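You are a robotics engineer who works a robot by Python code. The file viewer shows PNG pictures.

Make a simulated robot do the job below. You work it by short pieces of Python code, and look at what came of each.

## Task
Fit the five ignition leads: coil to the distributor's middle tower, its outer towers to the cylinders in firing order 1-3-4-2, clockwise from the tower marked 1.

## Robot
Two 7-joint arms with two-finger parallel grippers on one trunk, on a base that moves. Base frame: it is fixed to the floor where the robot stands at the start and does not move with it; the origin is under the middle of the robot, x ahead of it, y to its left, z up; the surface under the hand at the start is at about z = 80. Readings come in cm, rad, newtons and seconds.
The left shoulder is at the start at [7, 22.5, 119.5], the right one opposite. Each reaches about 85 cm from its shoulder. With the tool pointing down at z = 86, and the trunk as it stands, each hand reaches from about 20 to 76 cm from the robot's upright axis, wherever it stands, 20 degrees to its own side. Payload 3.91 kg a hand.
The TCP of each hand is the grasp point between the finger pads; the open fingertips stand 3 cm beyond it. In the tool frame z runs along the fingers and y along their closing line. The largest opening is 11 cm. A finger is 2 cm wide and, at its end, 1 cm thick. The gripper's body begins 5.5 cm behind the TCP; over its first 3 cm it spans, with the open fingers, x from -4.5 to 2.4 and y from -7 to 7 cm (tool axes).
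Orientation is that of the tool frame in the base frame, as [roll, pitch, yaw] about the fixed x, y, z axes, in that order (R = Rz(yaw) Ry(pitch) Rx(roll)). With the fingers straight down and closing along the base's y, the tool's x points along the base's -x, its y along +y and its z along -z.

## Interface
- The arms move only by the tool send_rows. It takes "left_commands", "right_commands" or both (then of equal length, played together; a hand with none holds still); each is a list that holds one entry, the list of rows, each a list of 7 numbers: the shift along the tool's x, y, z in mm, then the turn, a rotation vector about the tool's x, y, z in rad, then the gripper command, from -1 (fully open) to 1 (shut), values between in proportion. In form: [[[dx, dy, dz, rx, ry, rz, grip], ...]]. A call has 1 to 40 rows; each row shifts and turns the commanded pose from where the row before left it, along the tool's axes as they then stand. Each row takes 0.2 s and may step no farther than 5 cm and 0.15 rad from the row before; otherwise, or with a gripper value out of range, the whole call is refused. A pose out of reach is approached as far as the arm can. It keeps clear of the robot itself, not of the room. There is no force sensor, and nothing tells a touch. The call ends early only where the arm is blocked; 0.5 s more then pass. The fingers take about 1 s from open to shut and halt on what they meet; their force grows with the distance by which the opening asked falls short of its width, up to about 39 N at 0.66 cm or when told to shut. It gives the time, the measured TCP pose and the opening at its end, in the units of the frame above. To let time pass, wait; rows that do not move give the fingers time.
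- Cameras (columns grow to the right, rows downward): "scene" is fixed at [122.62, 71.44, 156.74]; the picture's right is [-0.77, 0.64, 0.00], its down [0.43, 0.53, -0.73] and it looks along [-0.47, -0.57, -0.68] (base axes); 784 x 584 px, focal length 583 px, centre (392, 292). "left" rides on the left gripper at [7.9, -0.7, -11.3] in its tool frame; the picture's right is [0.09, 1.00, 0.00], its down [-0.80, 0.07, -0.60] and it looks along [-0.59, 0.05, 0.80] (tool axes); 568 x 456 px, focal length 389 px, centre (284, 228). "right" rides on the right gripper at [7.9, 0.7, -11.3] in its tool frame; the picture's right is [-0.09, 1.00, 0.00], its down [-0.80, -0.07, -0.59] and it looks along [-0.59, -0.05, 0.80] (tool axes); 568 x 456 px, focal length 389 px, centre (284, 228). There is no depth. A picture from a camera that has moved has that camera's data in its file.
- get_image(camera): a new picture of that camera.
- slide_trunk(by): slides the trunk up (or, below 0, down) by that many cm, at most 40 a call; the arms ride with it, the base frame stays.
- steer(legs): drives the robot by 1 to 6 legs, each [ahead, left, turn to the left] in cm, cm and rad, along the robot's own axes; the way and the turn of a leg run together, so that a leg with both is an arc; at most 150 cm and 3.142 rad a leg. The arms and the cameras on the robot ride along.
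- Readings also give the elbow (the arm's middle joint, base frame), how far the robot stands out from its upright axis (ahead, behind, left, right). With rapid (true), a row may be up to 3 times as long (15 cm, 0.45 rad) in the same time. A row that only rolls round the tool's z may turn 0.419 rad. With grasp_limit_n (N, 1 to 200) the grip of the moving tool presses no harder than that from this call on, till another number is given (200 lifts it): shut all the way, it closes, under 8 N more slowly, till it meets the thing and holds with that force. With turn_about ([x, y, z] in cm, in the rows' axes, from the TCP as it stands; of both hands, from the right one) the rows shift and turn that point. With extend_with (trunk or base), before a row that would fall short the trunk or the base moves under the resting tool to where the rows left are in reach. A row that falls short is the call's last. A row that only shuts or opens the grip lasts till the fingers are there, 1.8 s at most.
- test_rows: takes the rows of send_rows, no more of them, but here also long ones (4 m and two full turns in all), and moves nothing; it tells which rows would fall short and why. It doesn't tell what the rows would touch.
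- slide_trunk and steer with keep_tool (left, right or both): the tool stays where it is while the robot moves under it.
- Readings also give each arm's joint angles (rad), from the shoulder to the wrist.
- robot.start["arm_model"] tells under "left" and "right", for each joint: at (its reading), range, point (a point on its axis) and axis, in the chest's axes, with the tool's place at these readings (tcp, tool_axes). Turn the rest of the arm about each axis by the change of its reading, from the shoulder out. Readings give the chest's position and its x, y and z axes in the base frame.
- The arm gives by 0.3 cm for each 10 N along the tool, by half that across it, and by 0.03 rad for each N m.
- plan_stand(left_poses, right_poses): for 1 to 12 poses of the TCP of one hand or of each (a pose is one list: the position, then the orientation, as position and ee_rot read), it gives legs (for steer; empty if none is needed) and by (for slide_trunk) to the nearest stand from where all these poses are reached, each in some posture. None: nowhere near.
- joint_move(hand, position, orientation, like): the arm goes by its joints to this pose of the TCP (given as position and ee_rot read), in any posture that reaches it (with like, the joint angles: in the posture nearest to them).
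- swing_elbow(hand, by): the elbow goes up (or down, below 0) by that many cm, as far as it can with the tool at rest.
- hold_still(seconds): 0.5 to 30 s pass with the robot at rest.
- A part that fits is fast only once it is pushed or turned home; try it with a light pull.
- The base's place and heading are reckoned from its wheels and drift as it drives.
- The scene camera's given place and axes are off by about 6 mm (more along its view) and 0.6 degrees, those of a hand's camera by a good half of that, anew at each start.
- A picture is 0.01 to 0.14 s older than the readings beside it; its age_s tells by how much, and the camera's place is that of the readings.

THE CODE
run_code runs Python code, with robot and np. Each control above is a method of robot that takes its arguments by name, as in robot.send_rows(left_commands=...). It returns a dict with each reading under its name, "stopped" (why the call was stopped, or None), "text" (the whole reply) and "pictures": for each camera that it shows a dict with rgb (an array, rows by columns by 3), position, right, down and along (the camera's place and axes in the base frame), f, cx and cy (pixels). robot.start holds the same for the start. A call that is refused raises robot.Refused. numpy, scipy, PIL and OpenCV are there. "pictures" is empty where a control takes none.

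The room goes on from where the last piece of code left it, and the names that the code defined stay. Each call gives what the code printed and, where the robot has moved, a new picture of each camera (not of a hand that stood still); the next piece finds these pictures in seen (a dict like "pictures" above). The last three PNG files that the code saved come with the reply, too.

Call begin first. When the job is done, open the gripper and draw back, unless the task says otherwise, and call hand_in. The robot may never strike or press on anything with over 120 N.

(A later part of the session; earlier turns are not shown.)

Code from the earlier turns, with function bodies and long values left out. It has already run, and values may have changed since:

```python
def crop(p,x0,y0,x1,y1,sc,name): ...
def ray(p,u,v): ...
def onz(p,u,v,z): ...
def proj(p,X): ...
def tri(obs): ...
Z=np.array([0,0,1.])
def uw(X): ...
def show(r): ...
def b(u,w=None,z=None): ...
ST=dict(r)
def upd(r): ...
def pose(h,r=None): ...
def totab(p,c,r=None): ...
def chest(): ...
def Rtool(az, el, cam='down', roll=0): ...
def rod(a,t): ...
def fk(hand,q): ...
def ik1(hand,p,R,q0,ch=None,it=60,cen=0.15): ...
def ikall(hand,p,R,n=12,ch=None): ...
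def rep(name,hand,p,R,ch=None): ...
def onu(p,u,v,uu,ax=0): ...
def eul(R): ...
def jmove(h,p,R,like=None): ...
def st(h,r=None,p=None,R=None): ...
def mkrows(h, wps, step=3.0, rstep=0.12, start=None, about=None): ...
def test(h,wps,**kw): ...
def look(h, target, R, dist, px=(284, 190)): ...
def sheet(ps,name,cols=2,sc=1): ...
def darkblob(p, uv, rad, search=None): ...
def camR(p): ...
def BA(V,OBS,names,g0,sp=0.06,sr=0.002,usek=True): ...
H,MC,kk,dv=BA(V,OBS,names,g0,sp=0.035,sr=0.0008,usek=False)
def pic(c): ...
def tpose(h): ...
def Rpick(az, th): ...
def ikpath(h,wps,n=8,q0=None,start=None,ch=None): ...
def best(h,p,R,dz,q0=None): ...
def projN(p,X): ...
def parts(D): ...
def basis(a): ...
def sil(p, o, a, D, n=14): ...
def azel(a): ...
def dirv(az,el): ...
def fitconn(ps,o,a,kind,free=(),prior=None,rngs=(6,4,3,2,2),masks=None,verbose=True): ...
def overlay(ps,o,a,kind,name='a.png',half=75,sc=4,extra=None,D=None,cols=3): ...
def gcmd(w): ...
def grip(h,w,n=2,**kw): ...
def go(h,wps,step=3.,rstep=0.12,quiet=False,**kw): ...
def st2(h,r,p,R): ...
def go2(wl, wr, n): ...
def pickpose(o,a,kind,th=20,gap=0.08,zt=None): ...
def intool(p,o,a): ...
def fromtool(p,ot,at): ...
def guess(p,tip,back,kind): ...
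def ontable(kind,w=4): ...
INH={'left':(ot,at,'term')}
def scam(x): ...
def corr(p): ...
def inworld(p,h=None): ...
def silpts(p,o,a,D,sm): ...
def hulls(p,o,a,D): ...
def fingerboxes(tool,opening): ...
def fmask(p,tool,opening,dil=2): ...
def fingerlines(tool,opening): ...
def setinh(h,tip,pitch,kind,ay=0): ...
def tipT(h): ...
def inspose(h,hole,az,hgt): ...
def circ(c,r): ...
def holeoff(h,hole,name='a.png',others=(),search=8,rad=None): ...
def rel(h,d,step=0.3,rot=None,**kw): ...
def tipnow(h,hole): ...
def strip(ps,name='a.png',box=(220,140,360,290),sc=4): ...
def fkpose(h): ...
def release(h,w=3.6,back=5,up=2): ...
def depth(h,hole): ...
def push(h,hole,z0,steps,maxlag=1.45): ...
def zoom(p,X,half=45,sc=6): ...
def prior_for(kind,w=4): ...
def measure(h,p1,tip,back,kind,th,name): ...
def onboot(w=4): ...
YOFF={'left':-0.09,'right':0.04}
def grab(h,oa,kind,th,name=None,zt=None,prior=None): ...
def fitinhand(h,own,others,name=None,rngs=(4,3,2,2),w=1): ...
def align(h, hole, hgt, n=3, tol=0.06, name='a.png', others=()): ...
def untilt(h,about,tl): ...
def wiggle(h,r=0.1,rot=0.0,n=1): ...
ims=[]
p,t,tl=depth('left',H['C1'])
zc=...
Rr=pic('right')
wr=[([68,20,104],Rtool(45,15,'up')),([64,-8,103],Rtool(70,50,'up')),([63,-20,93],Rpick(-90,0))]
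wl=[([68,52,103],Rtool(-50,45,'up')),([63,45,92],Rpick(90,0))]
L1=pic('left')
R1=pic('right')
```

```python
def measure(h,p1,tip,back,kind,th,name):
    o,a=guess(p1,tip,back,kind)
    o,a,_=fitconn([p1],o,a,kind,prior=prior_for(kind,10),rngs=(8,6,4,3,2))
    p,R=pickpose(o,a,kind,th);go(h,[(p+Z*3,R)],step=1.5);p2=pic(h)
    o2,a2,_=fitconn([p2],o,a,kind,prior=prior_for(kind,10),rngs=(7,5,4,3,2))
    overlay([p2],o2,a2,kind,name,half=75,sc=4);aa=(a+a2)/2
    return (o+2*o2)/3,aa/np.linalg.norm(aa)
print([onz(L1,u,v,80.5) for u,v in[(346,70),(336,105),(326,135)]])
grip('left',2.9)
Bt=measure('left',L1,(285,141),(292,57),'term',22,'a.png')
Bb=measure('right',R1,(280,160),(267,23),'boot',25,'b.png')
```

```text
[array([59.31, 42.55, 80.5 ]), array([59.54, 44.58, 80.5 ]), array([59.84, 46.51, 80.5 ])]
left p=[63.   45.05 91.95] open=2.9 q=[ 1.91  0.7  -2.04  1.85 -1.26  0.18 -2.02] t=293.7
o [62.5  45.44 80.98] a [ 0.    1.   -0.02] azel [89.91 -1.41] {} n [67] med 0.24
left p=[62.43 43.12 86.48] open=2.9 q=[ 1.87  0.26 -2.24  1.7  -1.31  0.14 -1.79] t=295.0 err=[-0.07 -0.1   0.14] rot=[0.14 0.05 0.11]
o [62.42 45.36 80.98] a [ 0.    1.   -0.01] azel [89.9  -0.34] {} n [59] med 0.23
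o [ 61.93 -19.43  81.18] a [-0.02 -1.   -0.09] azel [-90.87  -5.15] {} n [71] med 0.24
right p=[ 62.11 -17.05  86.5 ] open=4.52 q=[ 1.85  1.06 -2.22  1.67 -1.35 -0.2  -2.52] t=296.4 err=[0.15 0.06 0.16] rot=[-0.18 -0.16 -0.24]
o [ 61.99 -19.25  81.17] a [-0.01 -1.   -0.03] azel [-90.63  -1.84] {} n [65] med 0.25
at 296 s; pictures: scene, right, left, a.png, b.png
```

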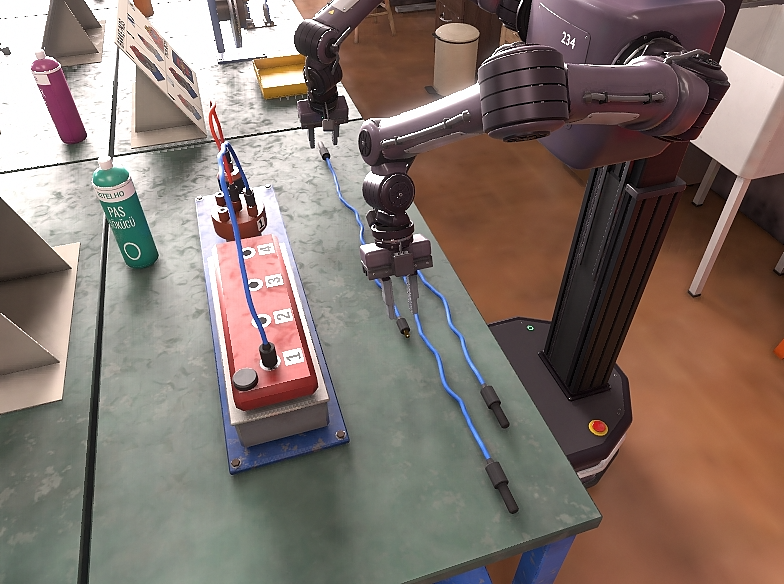

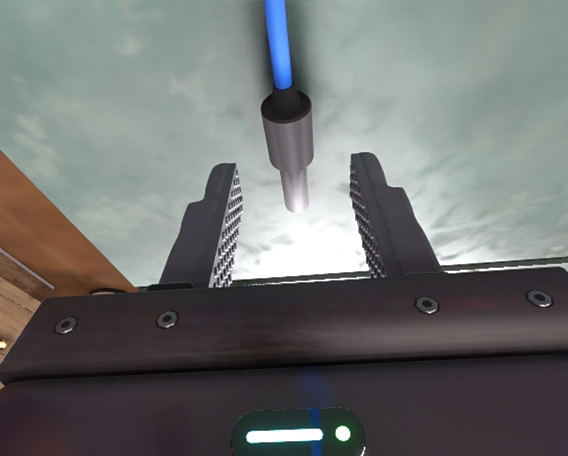

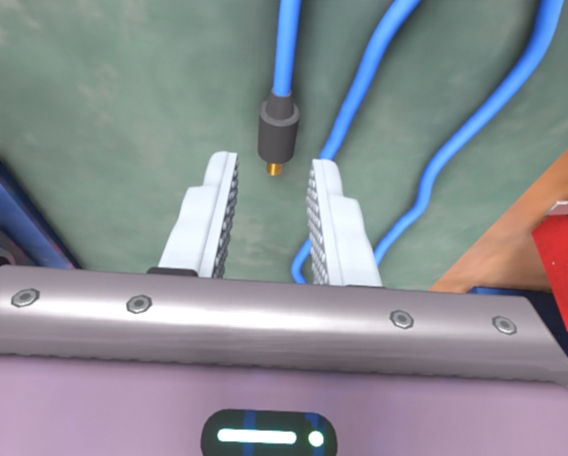

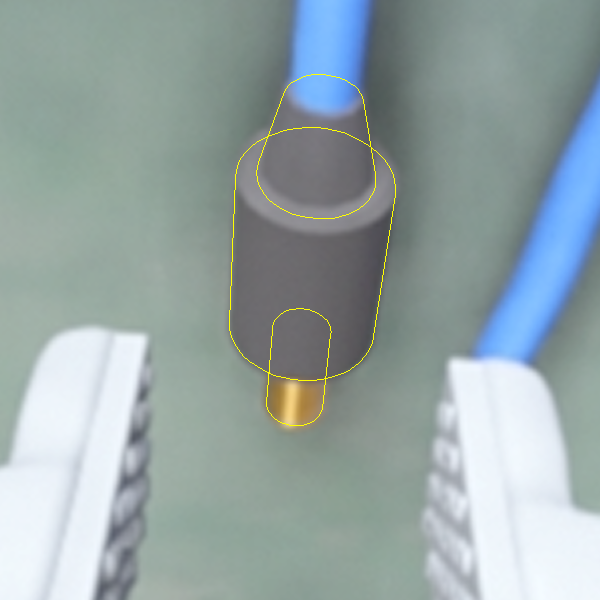

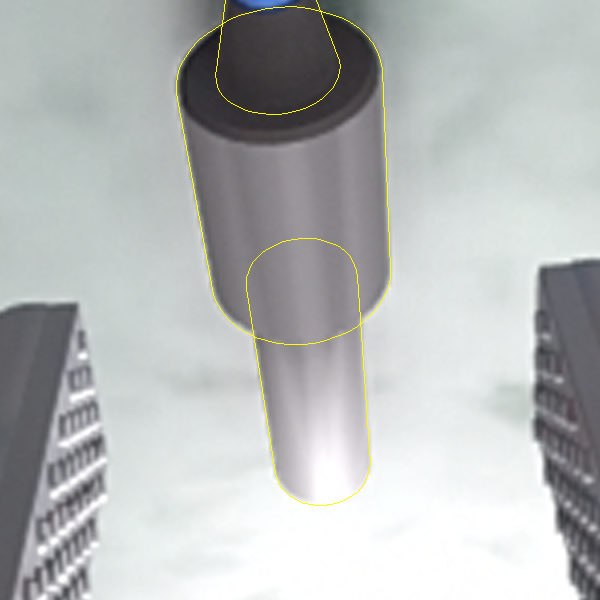

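```python
def grab(h,oa,kind,th,off=(0,0,0),zt=None,prior=None):
    p,R=pickpose(*oa,kind,th,zt=zt);p=p+np.array(off);go(h,[(p,R)],step=0.7)
    pp=pic(h);o,a,_=fitconn([pp],*oa,kind,prior=prior or prior_for(kind,10),rngs=(6,4,3,2),masks=[fmask(pp,pp['tool'],ST[h+'_opening'])]);ot,at=intool(pp,o,a)
    print('before close',ot,at,'pitch',np.degrees(np.arcsin(at[2])))
    ot[1]=YOFF[h];at[1]=0;INH[h]=(ot,at/np.linalg.norm(at),kind);grip(h,0);return p,R
Bb=(Bb[0],dirv(-90.7,-2))
pl,Rl=grab('left',Bt,'term',22,off=(0.2,0,-0.05));pr,Rr_=grab('right',Bb,'boot',25)
go2([(pl+Z*6+[1.5,-1,0],Rl)],[(pr+Z*6+[1.5,1,0],Rr_)],[6])
L=pic('left');Rr=pic('right')
overlay([L],*inworld(L),'term','a.png',half=60,sc=6);overlay([Rr],*inworld(Rr),'boot','b.png',half=75,sc=5)
```

```text
left p=[62.6  43.15 83.27] open=2.9 q=[ 1.79  0.22 -2.27  1.64 -1.27  0.09 -1.8 ] t=297.7 err=[-0.05  0.01 -0.02] rot=[ 0.05 -0.07 -0.01]
o [62.42 45.34 80.98] a [ 0.01  1.   -0.  ] azel [89.32 -0.17] {} n [52] med 0.22
before close [-1.22  0.19  2.92] [-0.93 -0.01  0.36] pitch 21.351469120903893
left p=[62.67 43.13 83.17] open=1.54 q=[ 1.79  0.22 -2.27  1.63 -1.27  0.1  -1.8 ] t=298.9
right p=[ 61.9  -16.78  83.45] open=4.52 q=[ 1.77  1.   -2.24  1.64 -1.3  -0.25 -2.48] t=300.4 err=[-0.1   0.04  0.11] rot=[0.19 0.01 0.1 ]
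o [ 61.9  -19.4   81.17] a [-0.01 -1.   -0.01] azel [-90.44  -0.61] {} n [60] med 0.21
before close [-1.54  0.02  3.11] [-0.92  0.    0.4 ] pitch 23.413517893902885
right p=[ 62.04 -16.62  83.42] open=1.89 q=[ 1.77  1.   -2.24  1.64 -1.3  -0.25 -2.49] t=301.6
left p=[64.08 42.19 89.35] open=1.54 q=[ 1.94  0.2  -2.26  1.66 -1.31  0.24 -1.82] t=303.3 err=[-0.07  0.05  0.06] rot=[0.1  0.07 0.02]
right p=[ 63.45 -15.93  89.5 ] open=1.89 q=[ 1.91  0.98 -2.22  1.67 -1.44 -0.17 -2.47] t=303.3 err=[-0.05 -0.11  0.17] rot=[-0.19 -0.04 -0.31]
at 303 s; pictures: scene, right, left, a.png, b.png
```

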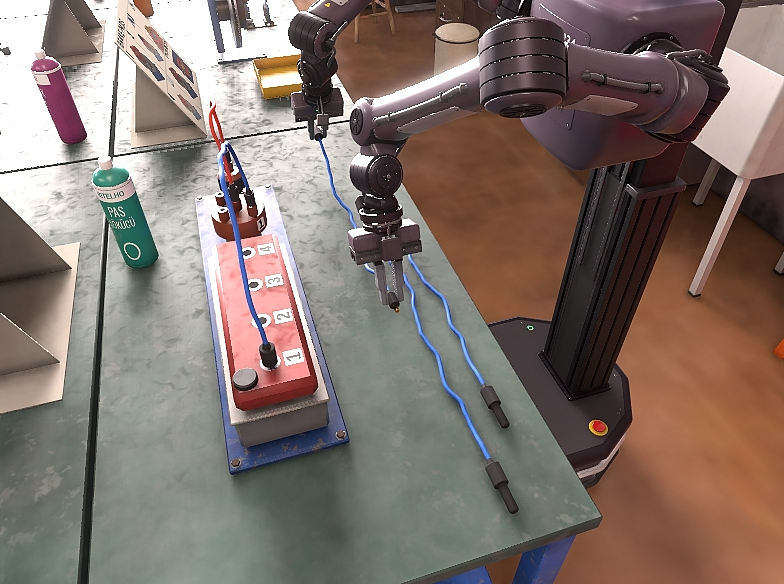

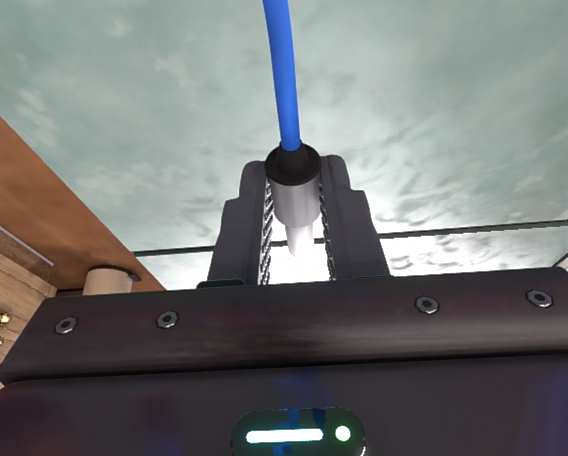

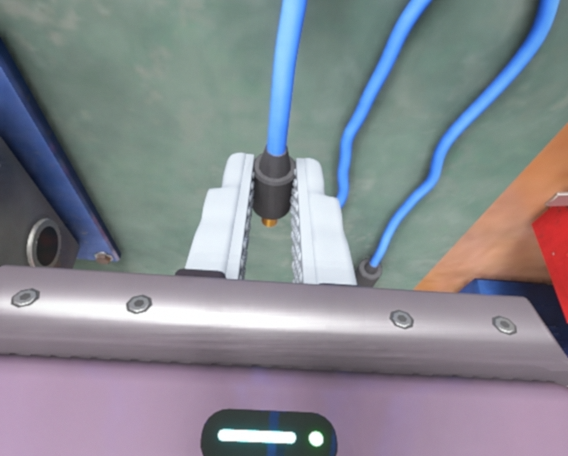

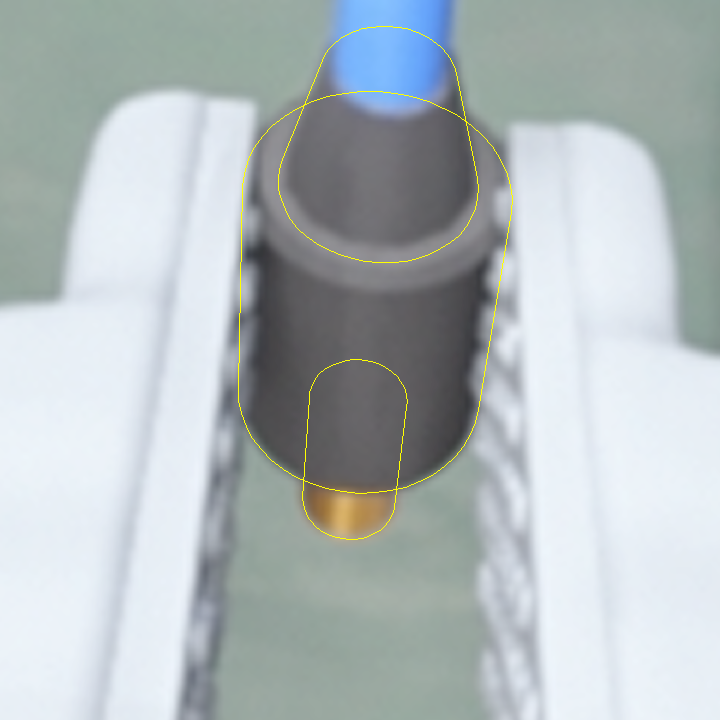

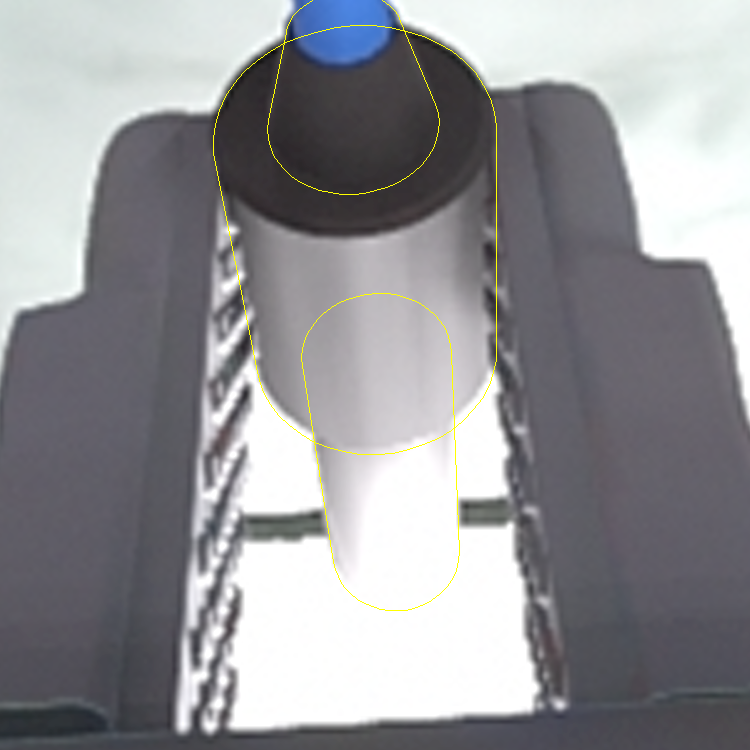

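```python
wl=[([65,43,98],Rtool(-85,85,'up')),([66,43,106],Rtool(-75,50,'up')),([67,41,109],Rtool(-60,22,'up')),([69,38,109],Rtool(-50,-3,'up'))]
wr=[([65,-9,98],Rtool(85,85,'up')),([66,-1,105],Rtool(70,50,'up')),([67,6,109],Rtool(55,20,'up')),([69,14,110],Rtool(50,-3,'up'))]
ikpath('left',wl);ikpath('right',wr)
go2(wl,wr,[8,10,10,9]);upd(robot.hold_still(seconds=2))
L=pic('left');Rr=pic('right')
il0=fitinhand('left',L,[]);ir0=fitinhand('right',Rr,[])
il=fitinhand('left',L,[Rr],name='a.png');ir=fitinhand('right',Rr,[L],name='b.png')
```

```text
[65. 43. 98.] [ 2.05  0.67 -2.05  1.8  -1.23  0.36 -1.94] err 0.0 mar 0.18 elbow [ 45.88  66.52 130.2 ]
   [ 66.  43. 106.] [ 1.83  1.14 -1.66  1.92 -1.01  0.46 -1.91] err 0.0 mar 0.25 elbow [ 37.4   75.87 123.18]
   [ 67.  41. 109.] [ 1.37  1.39 -1.37  2.13 -0.43  0.28 -1.72] err 0.0 mar 0.38 elbow [ 30.72  78.61 118.59]
   [ 69.  38. 109.] [ 0.95  1.29 -1.32  2.14  0.24  0.09 -1.89] err 0.0 mar 0.35 elbow [ 32.04  77.75 114.18]
   [65. -9. 98.] [ 2.1   1.07 -2.12  1.65 -1.42  0.3  -2.52] err 0.0 mar 0.03 elbow [ 37.73 -21.11 126.52]
   [ 66.  -1. 105.] [ 1.87  1.35 -1.71  1.81 -1.14  0.55 -2.16] err 0.0 mar 0.07 elbow [ 31.75 -24.39 121.76]
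   [ 67.   6. 109.] [ 1.37  1.57 -1.41  2.12 -0.35  0.37 -1.74] err 0.0 mar 0.39 elbow [ 25.58 -25.56 119.38]
   [ 69.  14. 110.] [ 1.    1.35 -1.34  2.15  0.23  0.13 -1.85] err 0.0 mar 0.35 elbow [ 30.77 -24.43 115.31]
left p=[ 68.92  38.17 108.94] open=1.54 q=[ 1.56  1.28 -2.04  2.14  0.45  0.08 -1.82] t=311.2 err=[-0.08  0.17 -0.06] rot=[-0.33 -0.23 -0.37]
right p=[ 68.97  14.18 109.86] open=1.89 q=[ 1.59  1.34 -2.02  2.15  0.39  0.11 -1.79] t=311.2 err=[-0.03  0.18 -0.14] rot=[-0.26  0.15  0.06]
left in tool [-1.19 -0.09  2.94] [-0.94 -0.01  0.33] pitch 19.5 tip [-2.55 -0.1   3.42] was [-2.57 -0.09  3.45]
right in tool [-1.5   0.05  3.14] [-0.93  0.    0.38] pitch 22.1 tip [-5.21  0.07  4.64] was [-5.21  0.04  4.7 ]
left in tool [-1.22 -0.06  2.98] [-0.95 -0.01  0.32] pitch 18.6 tip [-2.6  -0.08  3.44] was [-2.57 -0.09  3.45]
right in tool [-1.6   0.04  3.28] [-0.93  0.01  0.37] pitch 21.9 tip [-5.32  0.07  4.77] was [-5.21  0.04  4.7 ]
at 313 s; pictures: scene, right, left, a.png, b.png
```

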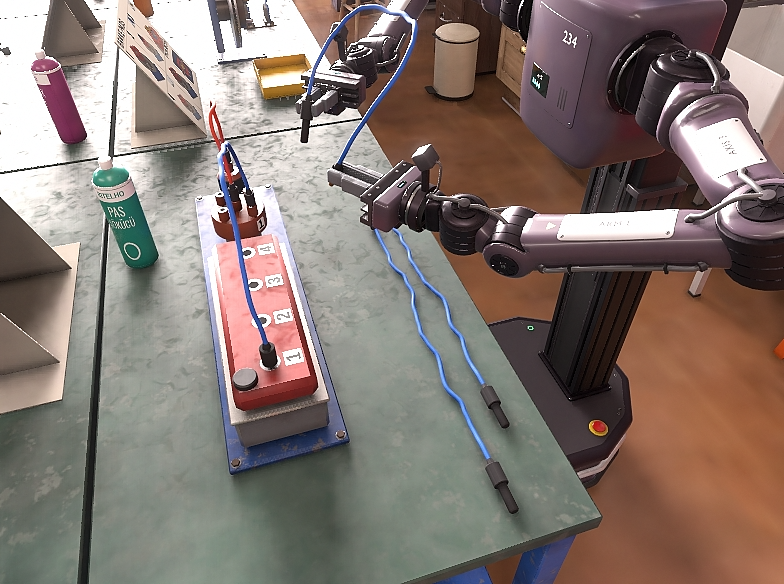

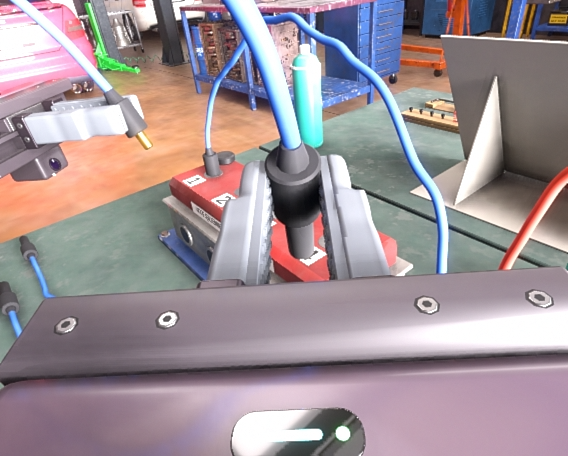

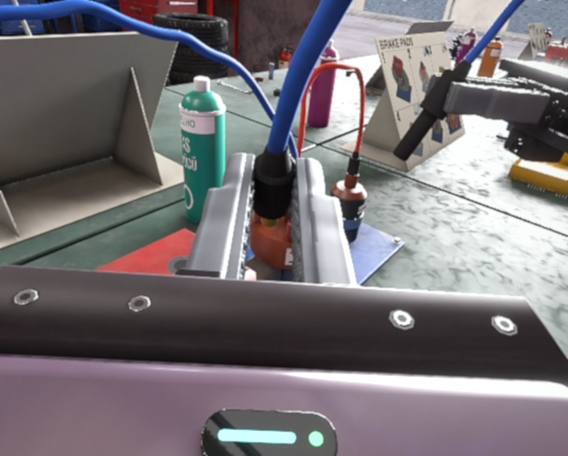

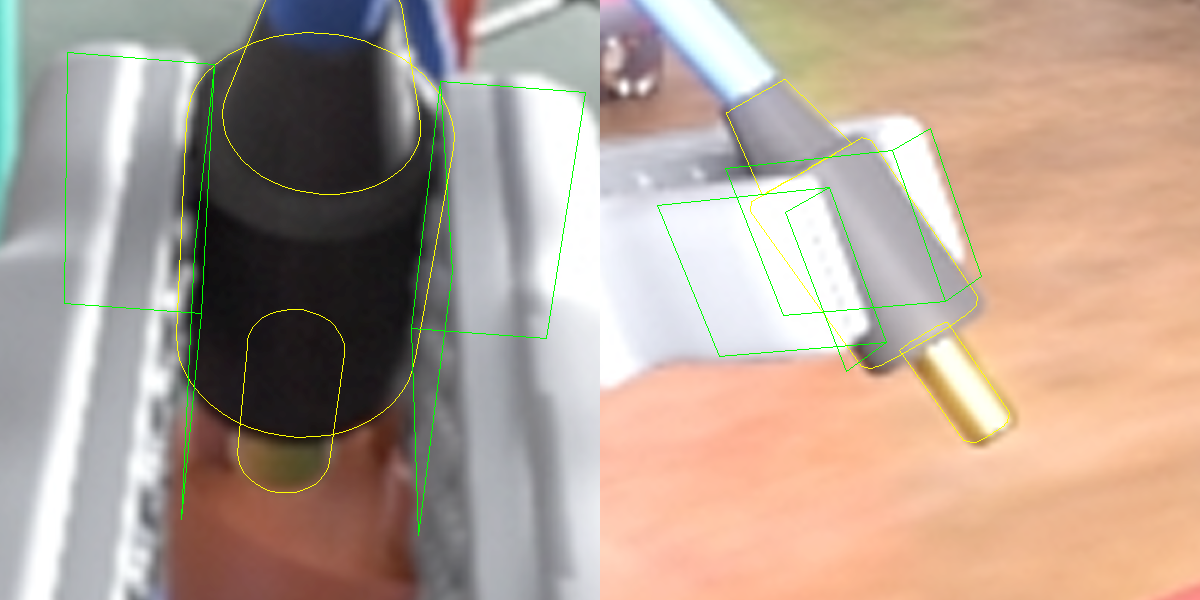

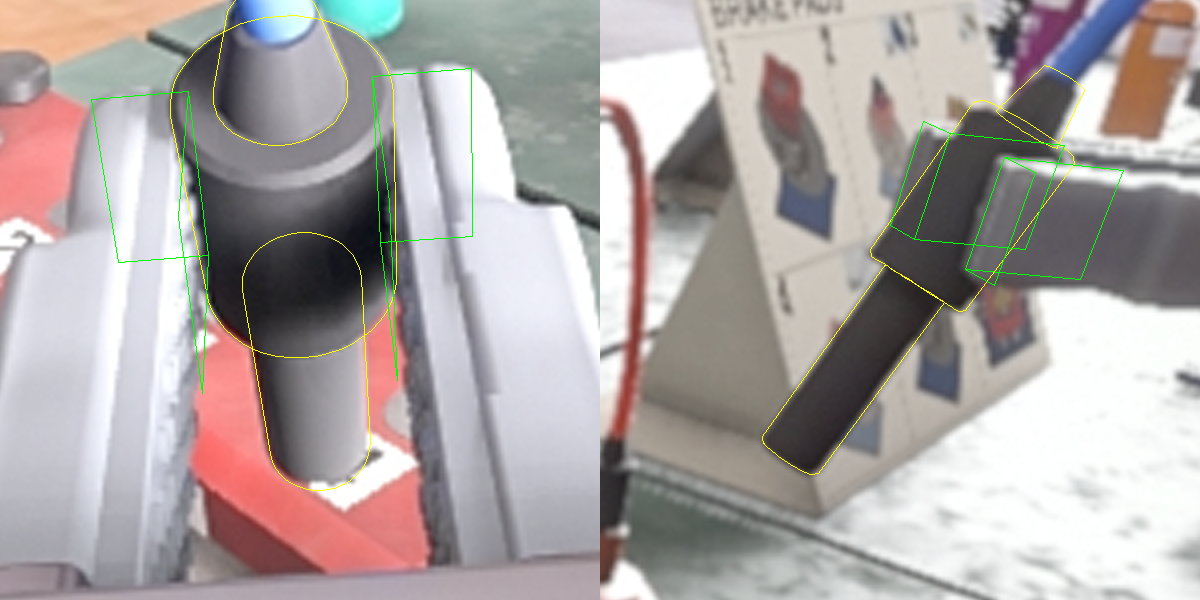

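```python
setinh('left',[-2.65,-0.09,3.52],19.2,'term');setinh('right',[-5.27,0.07,4.71],22,'boot',ay=0.005)
AZ=-57;hv=dirv(AZ,0);pT,RT=inspose('left',H['TFL'],AZ,2.0)
wl=[(pT-hv*14+Z*3,RT)];wr=[([66,8,106],Rtool(45,0,'up'))]
ikpath('left',wl+[(pT,RT),(pT-Z*3.5,RT)]);ikpath('right',wr)
go2(wl,wr,[12]);upd(robot.hold_still(seconds=1));
```

```text
[ 79.57  29.14 100.95] [ 1.3   0.79 -1.52  1.62 -0.23  0.1  -1.82] err 0.0 mar 0.43 elbow [ 45.27  69.51 113.95]
   [87.19 17.4  97.95] [ 1.28  0.28 -1.51  1.06 -0.23  0.15 -1.87] err 0.0 mar 0.69 elbow [ 51.62  56.23 111.73]
   [87.19 17.4  94.45] [ 1.24  0.25 -1.55  1.   -0.16  0.18 -1.88] err 0.0 mar 0.65 elbow [ 51.39  55.3  110.38]
   [ 66.   8. 106.] [ 0.95  1.55 -1.47  2.2   0.37  0.2  -1.89] err 0.0 mar 0.32 elbow [ 25.65 -25.22 118.47]
left p=[ 79.51  29.04 100.93] open=1.54 q=[ 1.62  0.76 -1.98  1.65  0.05  0.1  -1.6 ] t=316.3 err=[-0.05 -0.1  -0.02] rot=[-0.1  -0.05  0.3 ]
right p=[ 66.08   7.96 106.03] open=1.89 q=[ 1.52  1.54 -2.06  2.2   0.39  0.2  -1.89] t=316.3 err=[ 0.08 -0.04  0.03] rot=[ 0.11 -0.04  0.48]
at 318 s; pictures: scene, right, left
```

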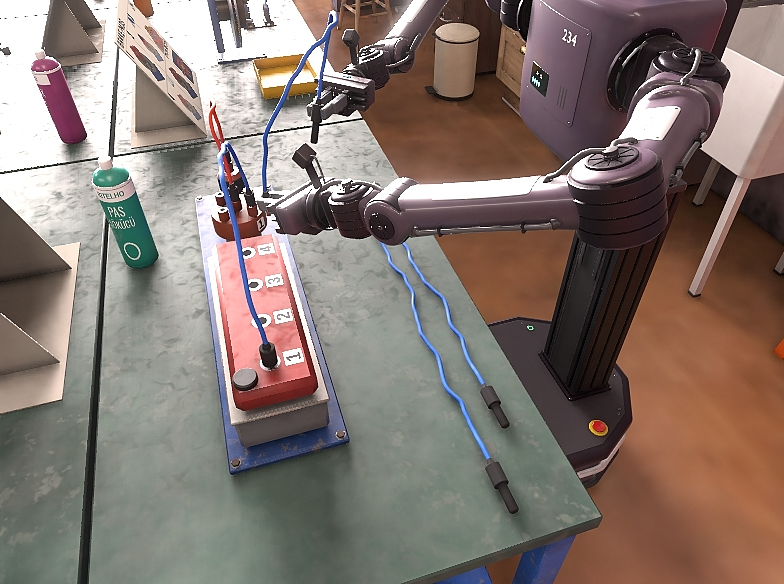

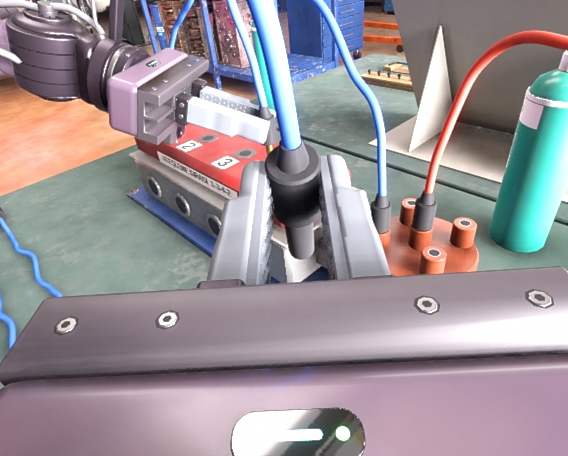

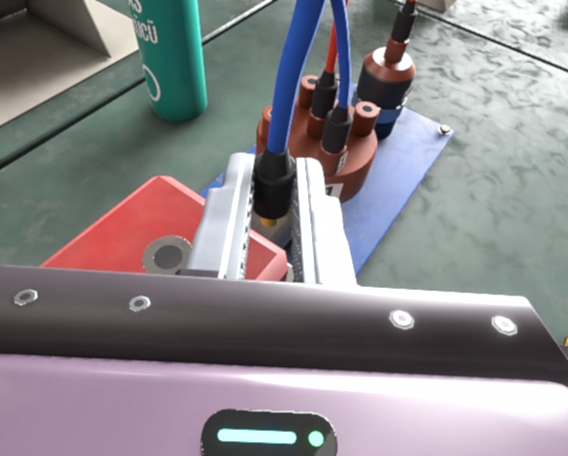

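```python
go('left',[(pT-hv*7+Z*0.3,RT),(pT,RT)],step=0.7);upd(robot.hold_still(seconds=1.5))
z0,ok=align('left',H['TFL'],2.0,others=['right','scene']);print(z0,ok)
```

```text
left p=[87.16 17.57 97.91] open=1.54 q=[ 1.49  0.29 -1.9   1.11  0.03  0.16 -1.54] t=322.5 err=[-0.03  0.17 -0.04] rot=[-0.01  0.02 -0.22]
hole-tip [-0.02 -0.02 -1.92] seen-model [-0.06  0.13] r 0.42 tilt [-0.03  0.01]
1.9209078790876692 True
at 324 s; pictures: scene, left, a.png
```

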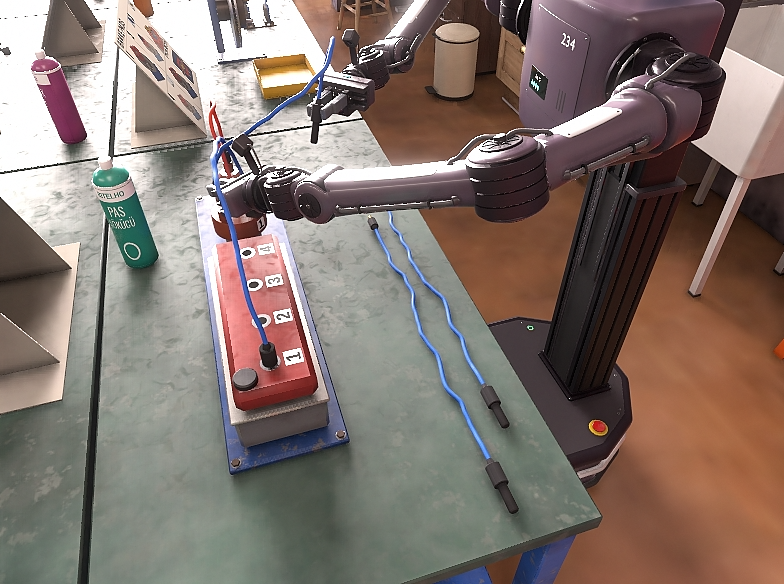

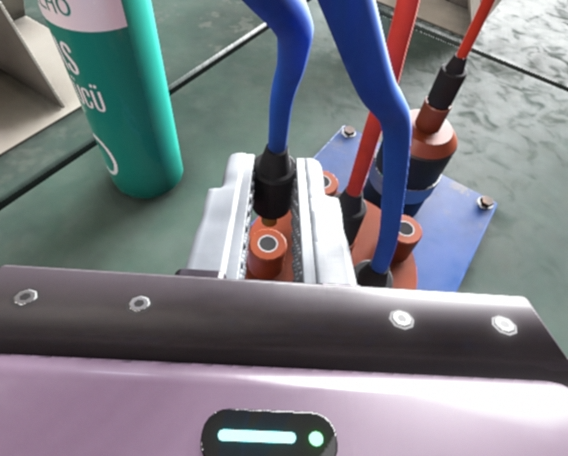

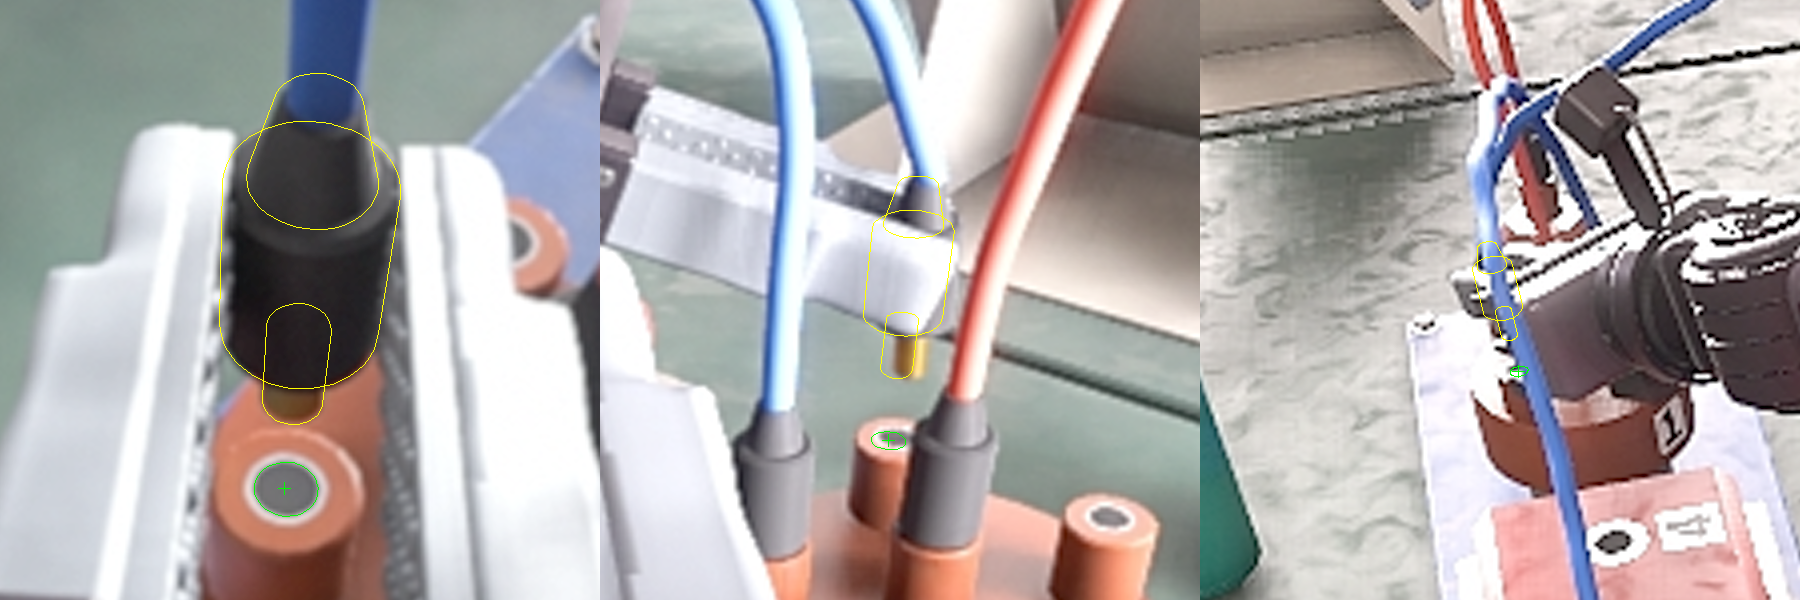

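```python
rel('left',-hv*0.04)
ps,zc=push('left',H['TFL'],z0,[0.3,-0.6,-1.5,-2.1,-2.5]);strip(ps[-4:],'b.png',sc=3,box=(205,140,345,290))
sheet([zoom(pic('right'),H['TFL']+Z,half=45,sc=8)],'a.png',cols=1)
```

```text
left moved [-0.    0.01 -0.  ] asked [-0.02  0.03 -0.  ] rot [0. 0. 0.] open 1.54 
cmd 0.30 tip [0.05 0.1  0.36] lag 0.06 tilt [-0.04 -0.01] 1.54 
cmd -0.60 tip [-0.11  0.15 -0.29] lag 0.31 tilt [-0.04 -0.19] 1.54 
cmd -1.50 tip [-0.12  0.13 -0.79] lag 0.71 tilt [ 0.33 -0.54] 1.54 
cmd -2.10 tip [-0.15  0.18 -1.21] lag 0.89 tilt [ 0.44 -0.7 ] 1.54 
cmd -2.50 tip [-0.12  0.09 -1.2 ] lag 1.30 tilt [ 0.48 -0.89] 1.54
at 331 s; pictures: scene, right, left, b.png, a.png
```

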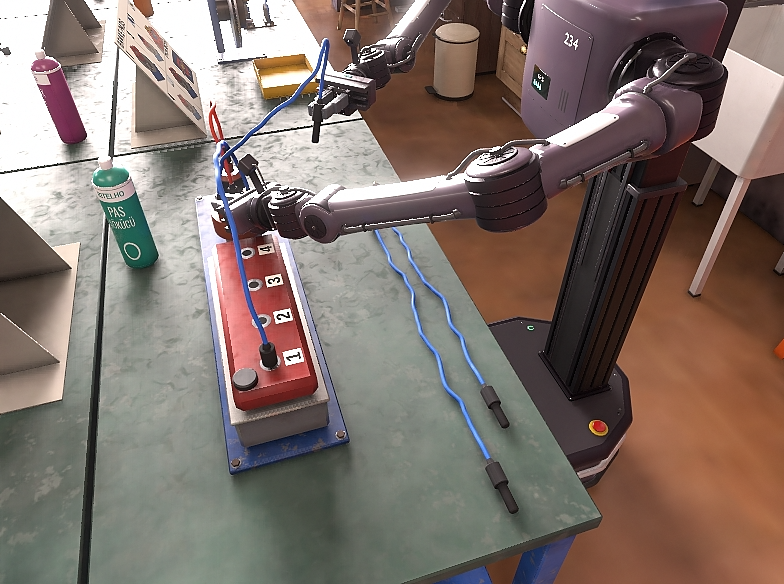

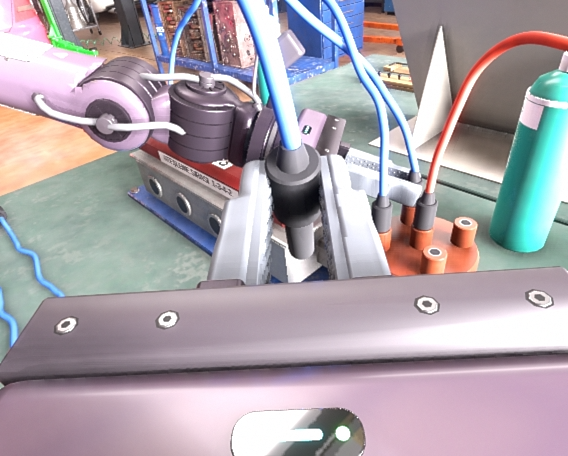

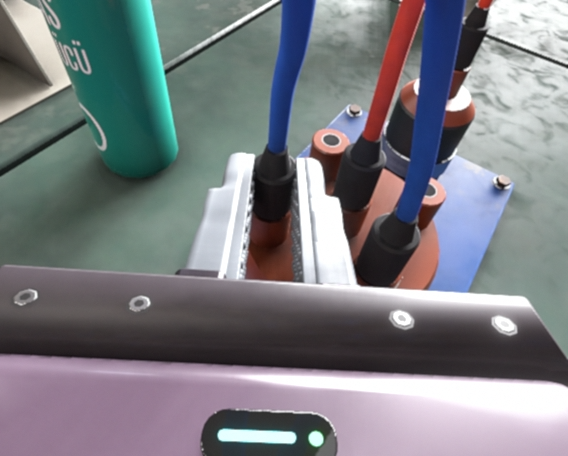

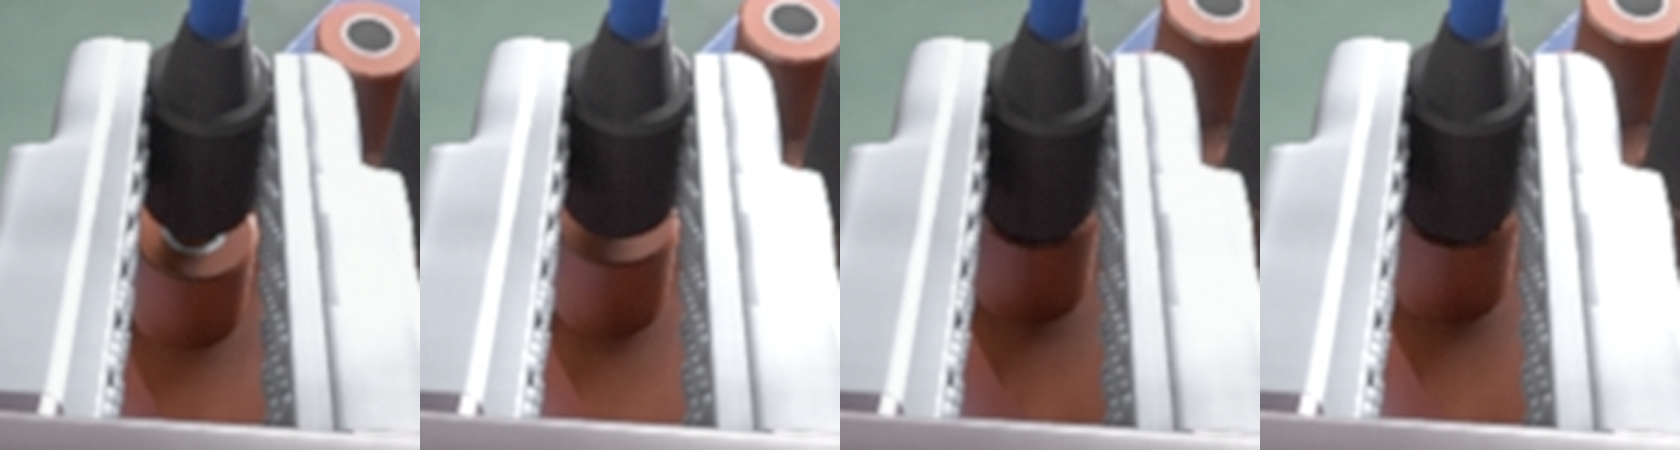

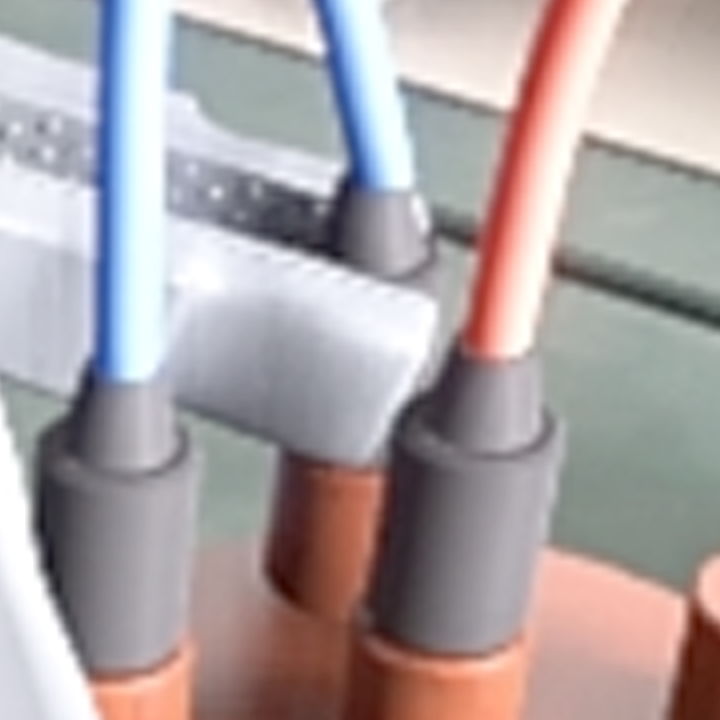

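```python
ps,zc=push('left',H['TFL'],zc,[-1.3,-0.75,-1.35])
grip('left',2.9);p,R=tpose('left')
go('left',[(p-hv*4+Z*1.5,R),(p-hv*8+Z*2.5,R)],step=1)
L=pic('left');Rr=pic('right')
sheet([zoom(L,H['TC']+Z,half=60,sc=6),zoom(Rr,H['TC']+Z,half=60,sc=6)],'a.png')
```

```text
cmd -1.30 tip [-0.11  0.11 -1.28] lag 0.02 tilt [-0.25  0.11] 1.54 
cmd -0.75 tip [-0.08  0.08 -1.26] lag -0.51 tilt [-0.56  0.59] 1.54 
cmd -1.35 tip [-0.11  0.08 -1.3 ] lag 0.05 tilt [-0.28  0.22] 1.54 
left p=[87.24 17.34 94.69] open=2.94 q=[ 1.42  0.26 -1.9   1.05  0.07  0.17 -1.58] t=335.5
left p=[82.96 24.27 97.19] open=2.94 q=[ 1.51  0.54 -1.95  1.42  0.07  0.1  -1.6 ] t=337.9 err=[0.01 0.04 0.05] rot=[-0.06  0.12  0.05]
at 338 s; pictures: scene, right, left, a.png
```

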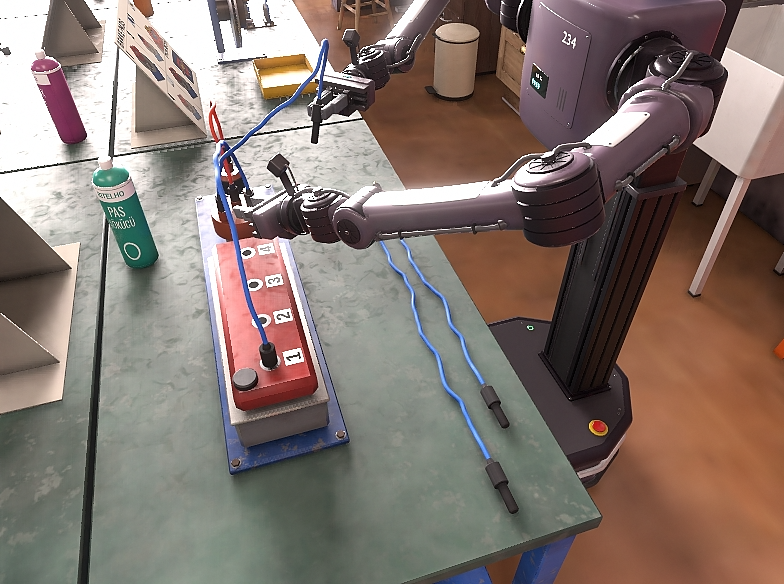

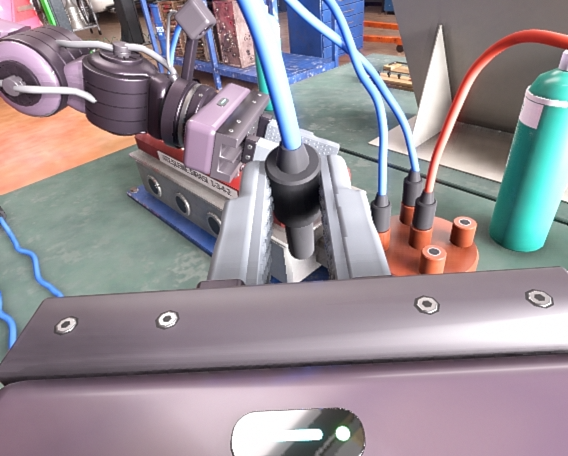

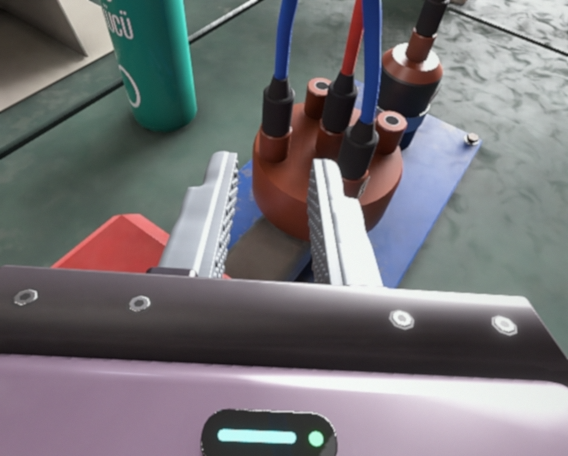

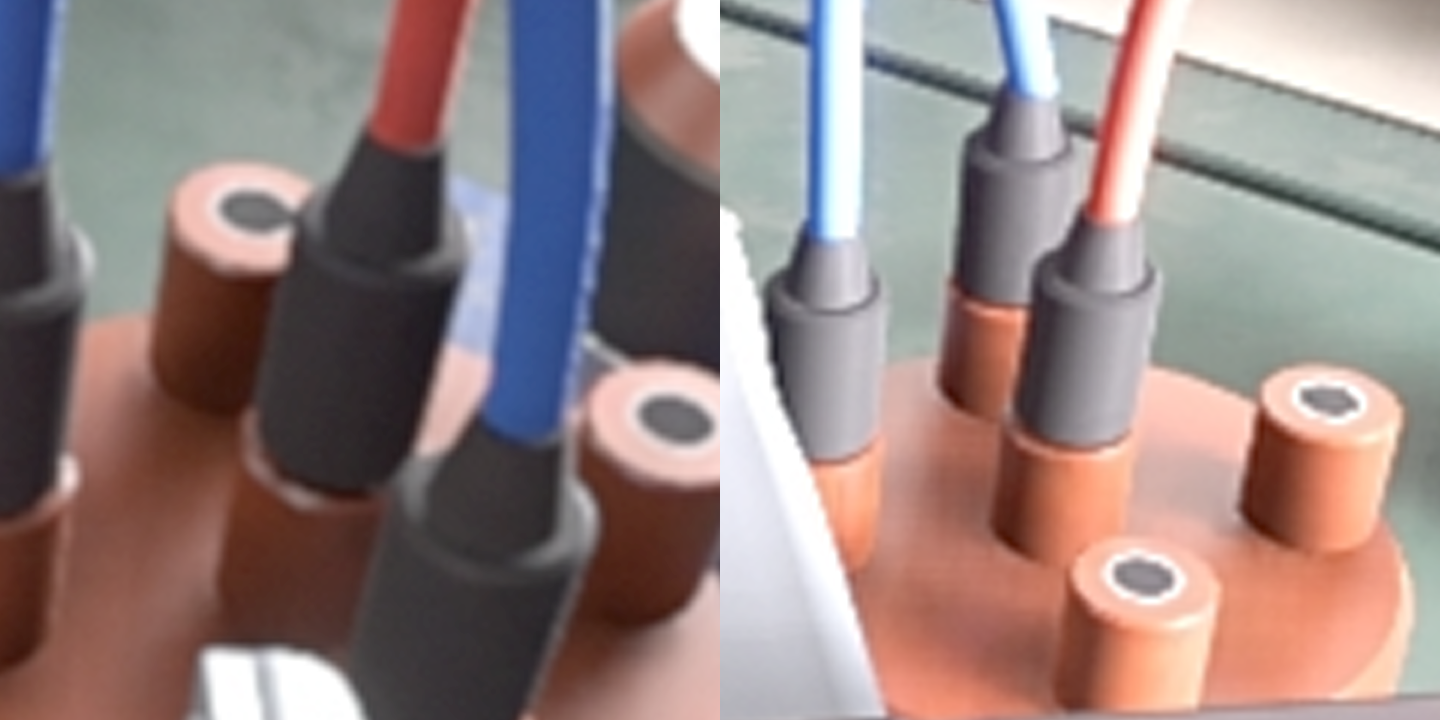

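```python
wl=[([75,36,100],Rtool(-57,15,'up')),([74,55,101],Rtool(-58,0,'up'))];ikpath('left',wl);go('left',wl,step=2)
grip('left',6)
pT,RT=inspose('right',H['C3'],15,2.0);hv=dirv(15,0)
wr=[([68,24,106],Rtool(30,10,'up')),(pT-hv*9+Z*1.5,RT)];ikpath('right',wr+[(pT,RT),(pT-Z*6,RT)]);go('right',wr,step=1.5)
upd(robot.hold_still(seconds=1));
```

```text
[ 75.  36. 100.] [ 1.2   1.05 -1.52  1.81 -0.1   0.19 -1.88] err 0.0 mar 0.71 elbow [ 38.93  74.54 113.92]
   [ 74.  55. 101.] [ 0.88  1.31 -1.32  1.56  0.25  0.8  -1.81] err 0.0 mar 0.71 elbow [ 31.27  77.92 114.12]
left p=[ 74.13  55.05 100.85] open=2.94 q=[ 1.39  1.3  -1.97  1.56  0.53  0.75 -1.64] t=342.4 err=[ 0.13  0.05 -0.15] rot=[ 0.23  0.07 -0.16]
left p=[ 73.99  54.87 100.94] open=6.04 q=[ 1.39  1.3  -1.97  1.56  0.53  0.75 -1.64] t=343.4
   [ 68.  24. 106.] [ 1.08  0.97 -1.48  2.27  0.22 -0.75 -1.97] err 0.0 mar 0.21 elbow [ 39.65 -19.12 110.96]
   [ 75.02  35.36 102.49] [ 1.13  0.36 -1.38  1.79 -0.18 -1.18 -1.66] err 0.0 mar 0.29 elbow [ 49.48  -4.12 107.62]
   [ 83.72  37.69 100.99] [ 1.26  0.2  -1.45  1.39 -0.22 -0.95 -1.57] err 0.0 mar 0.6 elbow [ 51.65   0.57 110.45]
   [83.72 37.69 94.99] [ 1.21  0.18 -1.59  1.32 -0.05 -0.89 -1.6 ] err 0.0 mar 0.58 elbow [ 51.24   1.26 109.  ]
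right p=[ 75.05  35.26 102.62] open=1.89 q=[ 1.26  0.37 -1.47  1.81 -0.35 -1.17 -1.4 ] t=348.8 err=[ 0.03 -0.1   0.13] rot=[ 0.15 -0.17  0.2 ]
at 350 s; pictures: scene, right, left
```

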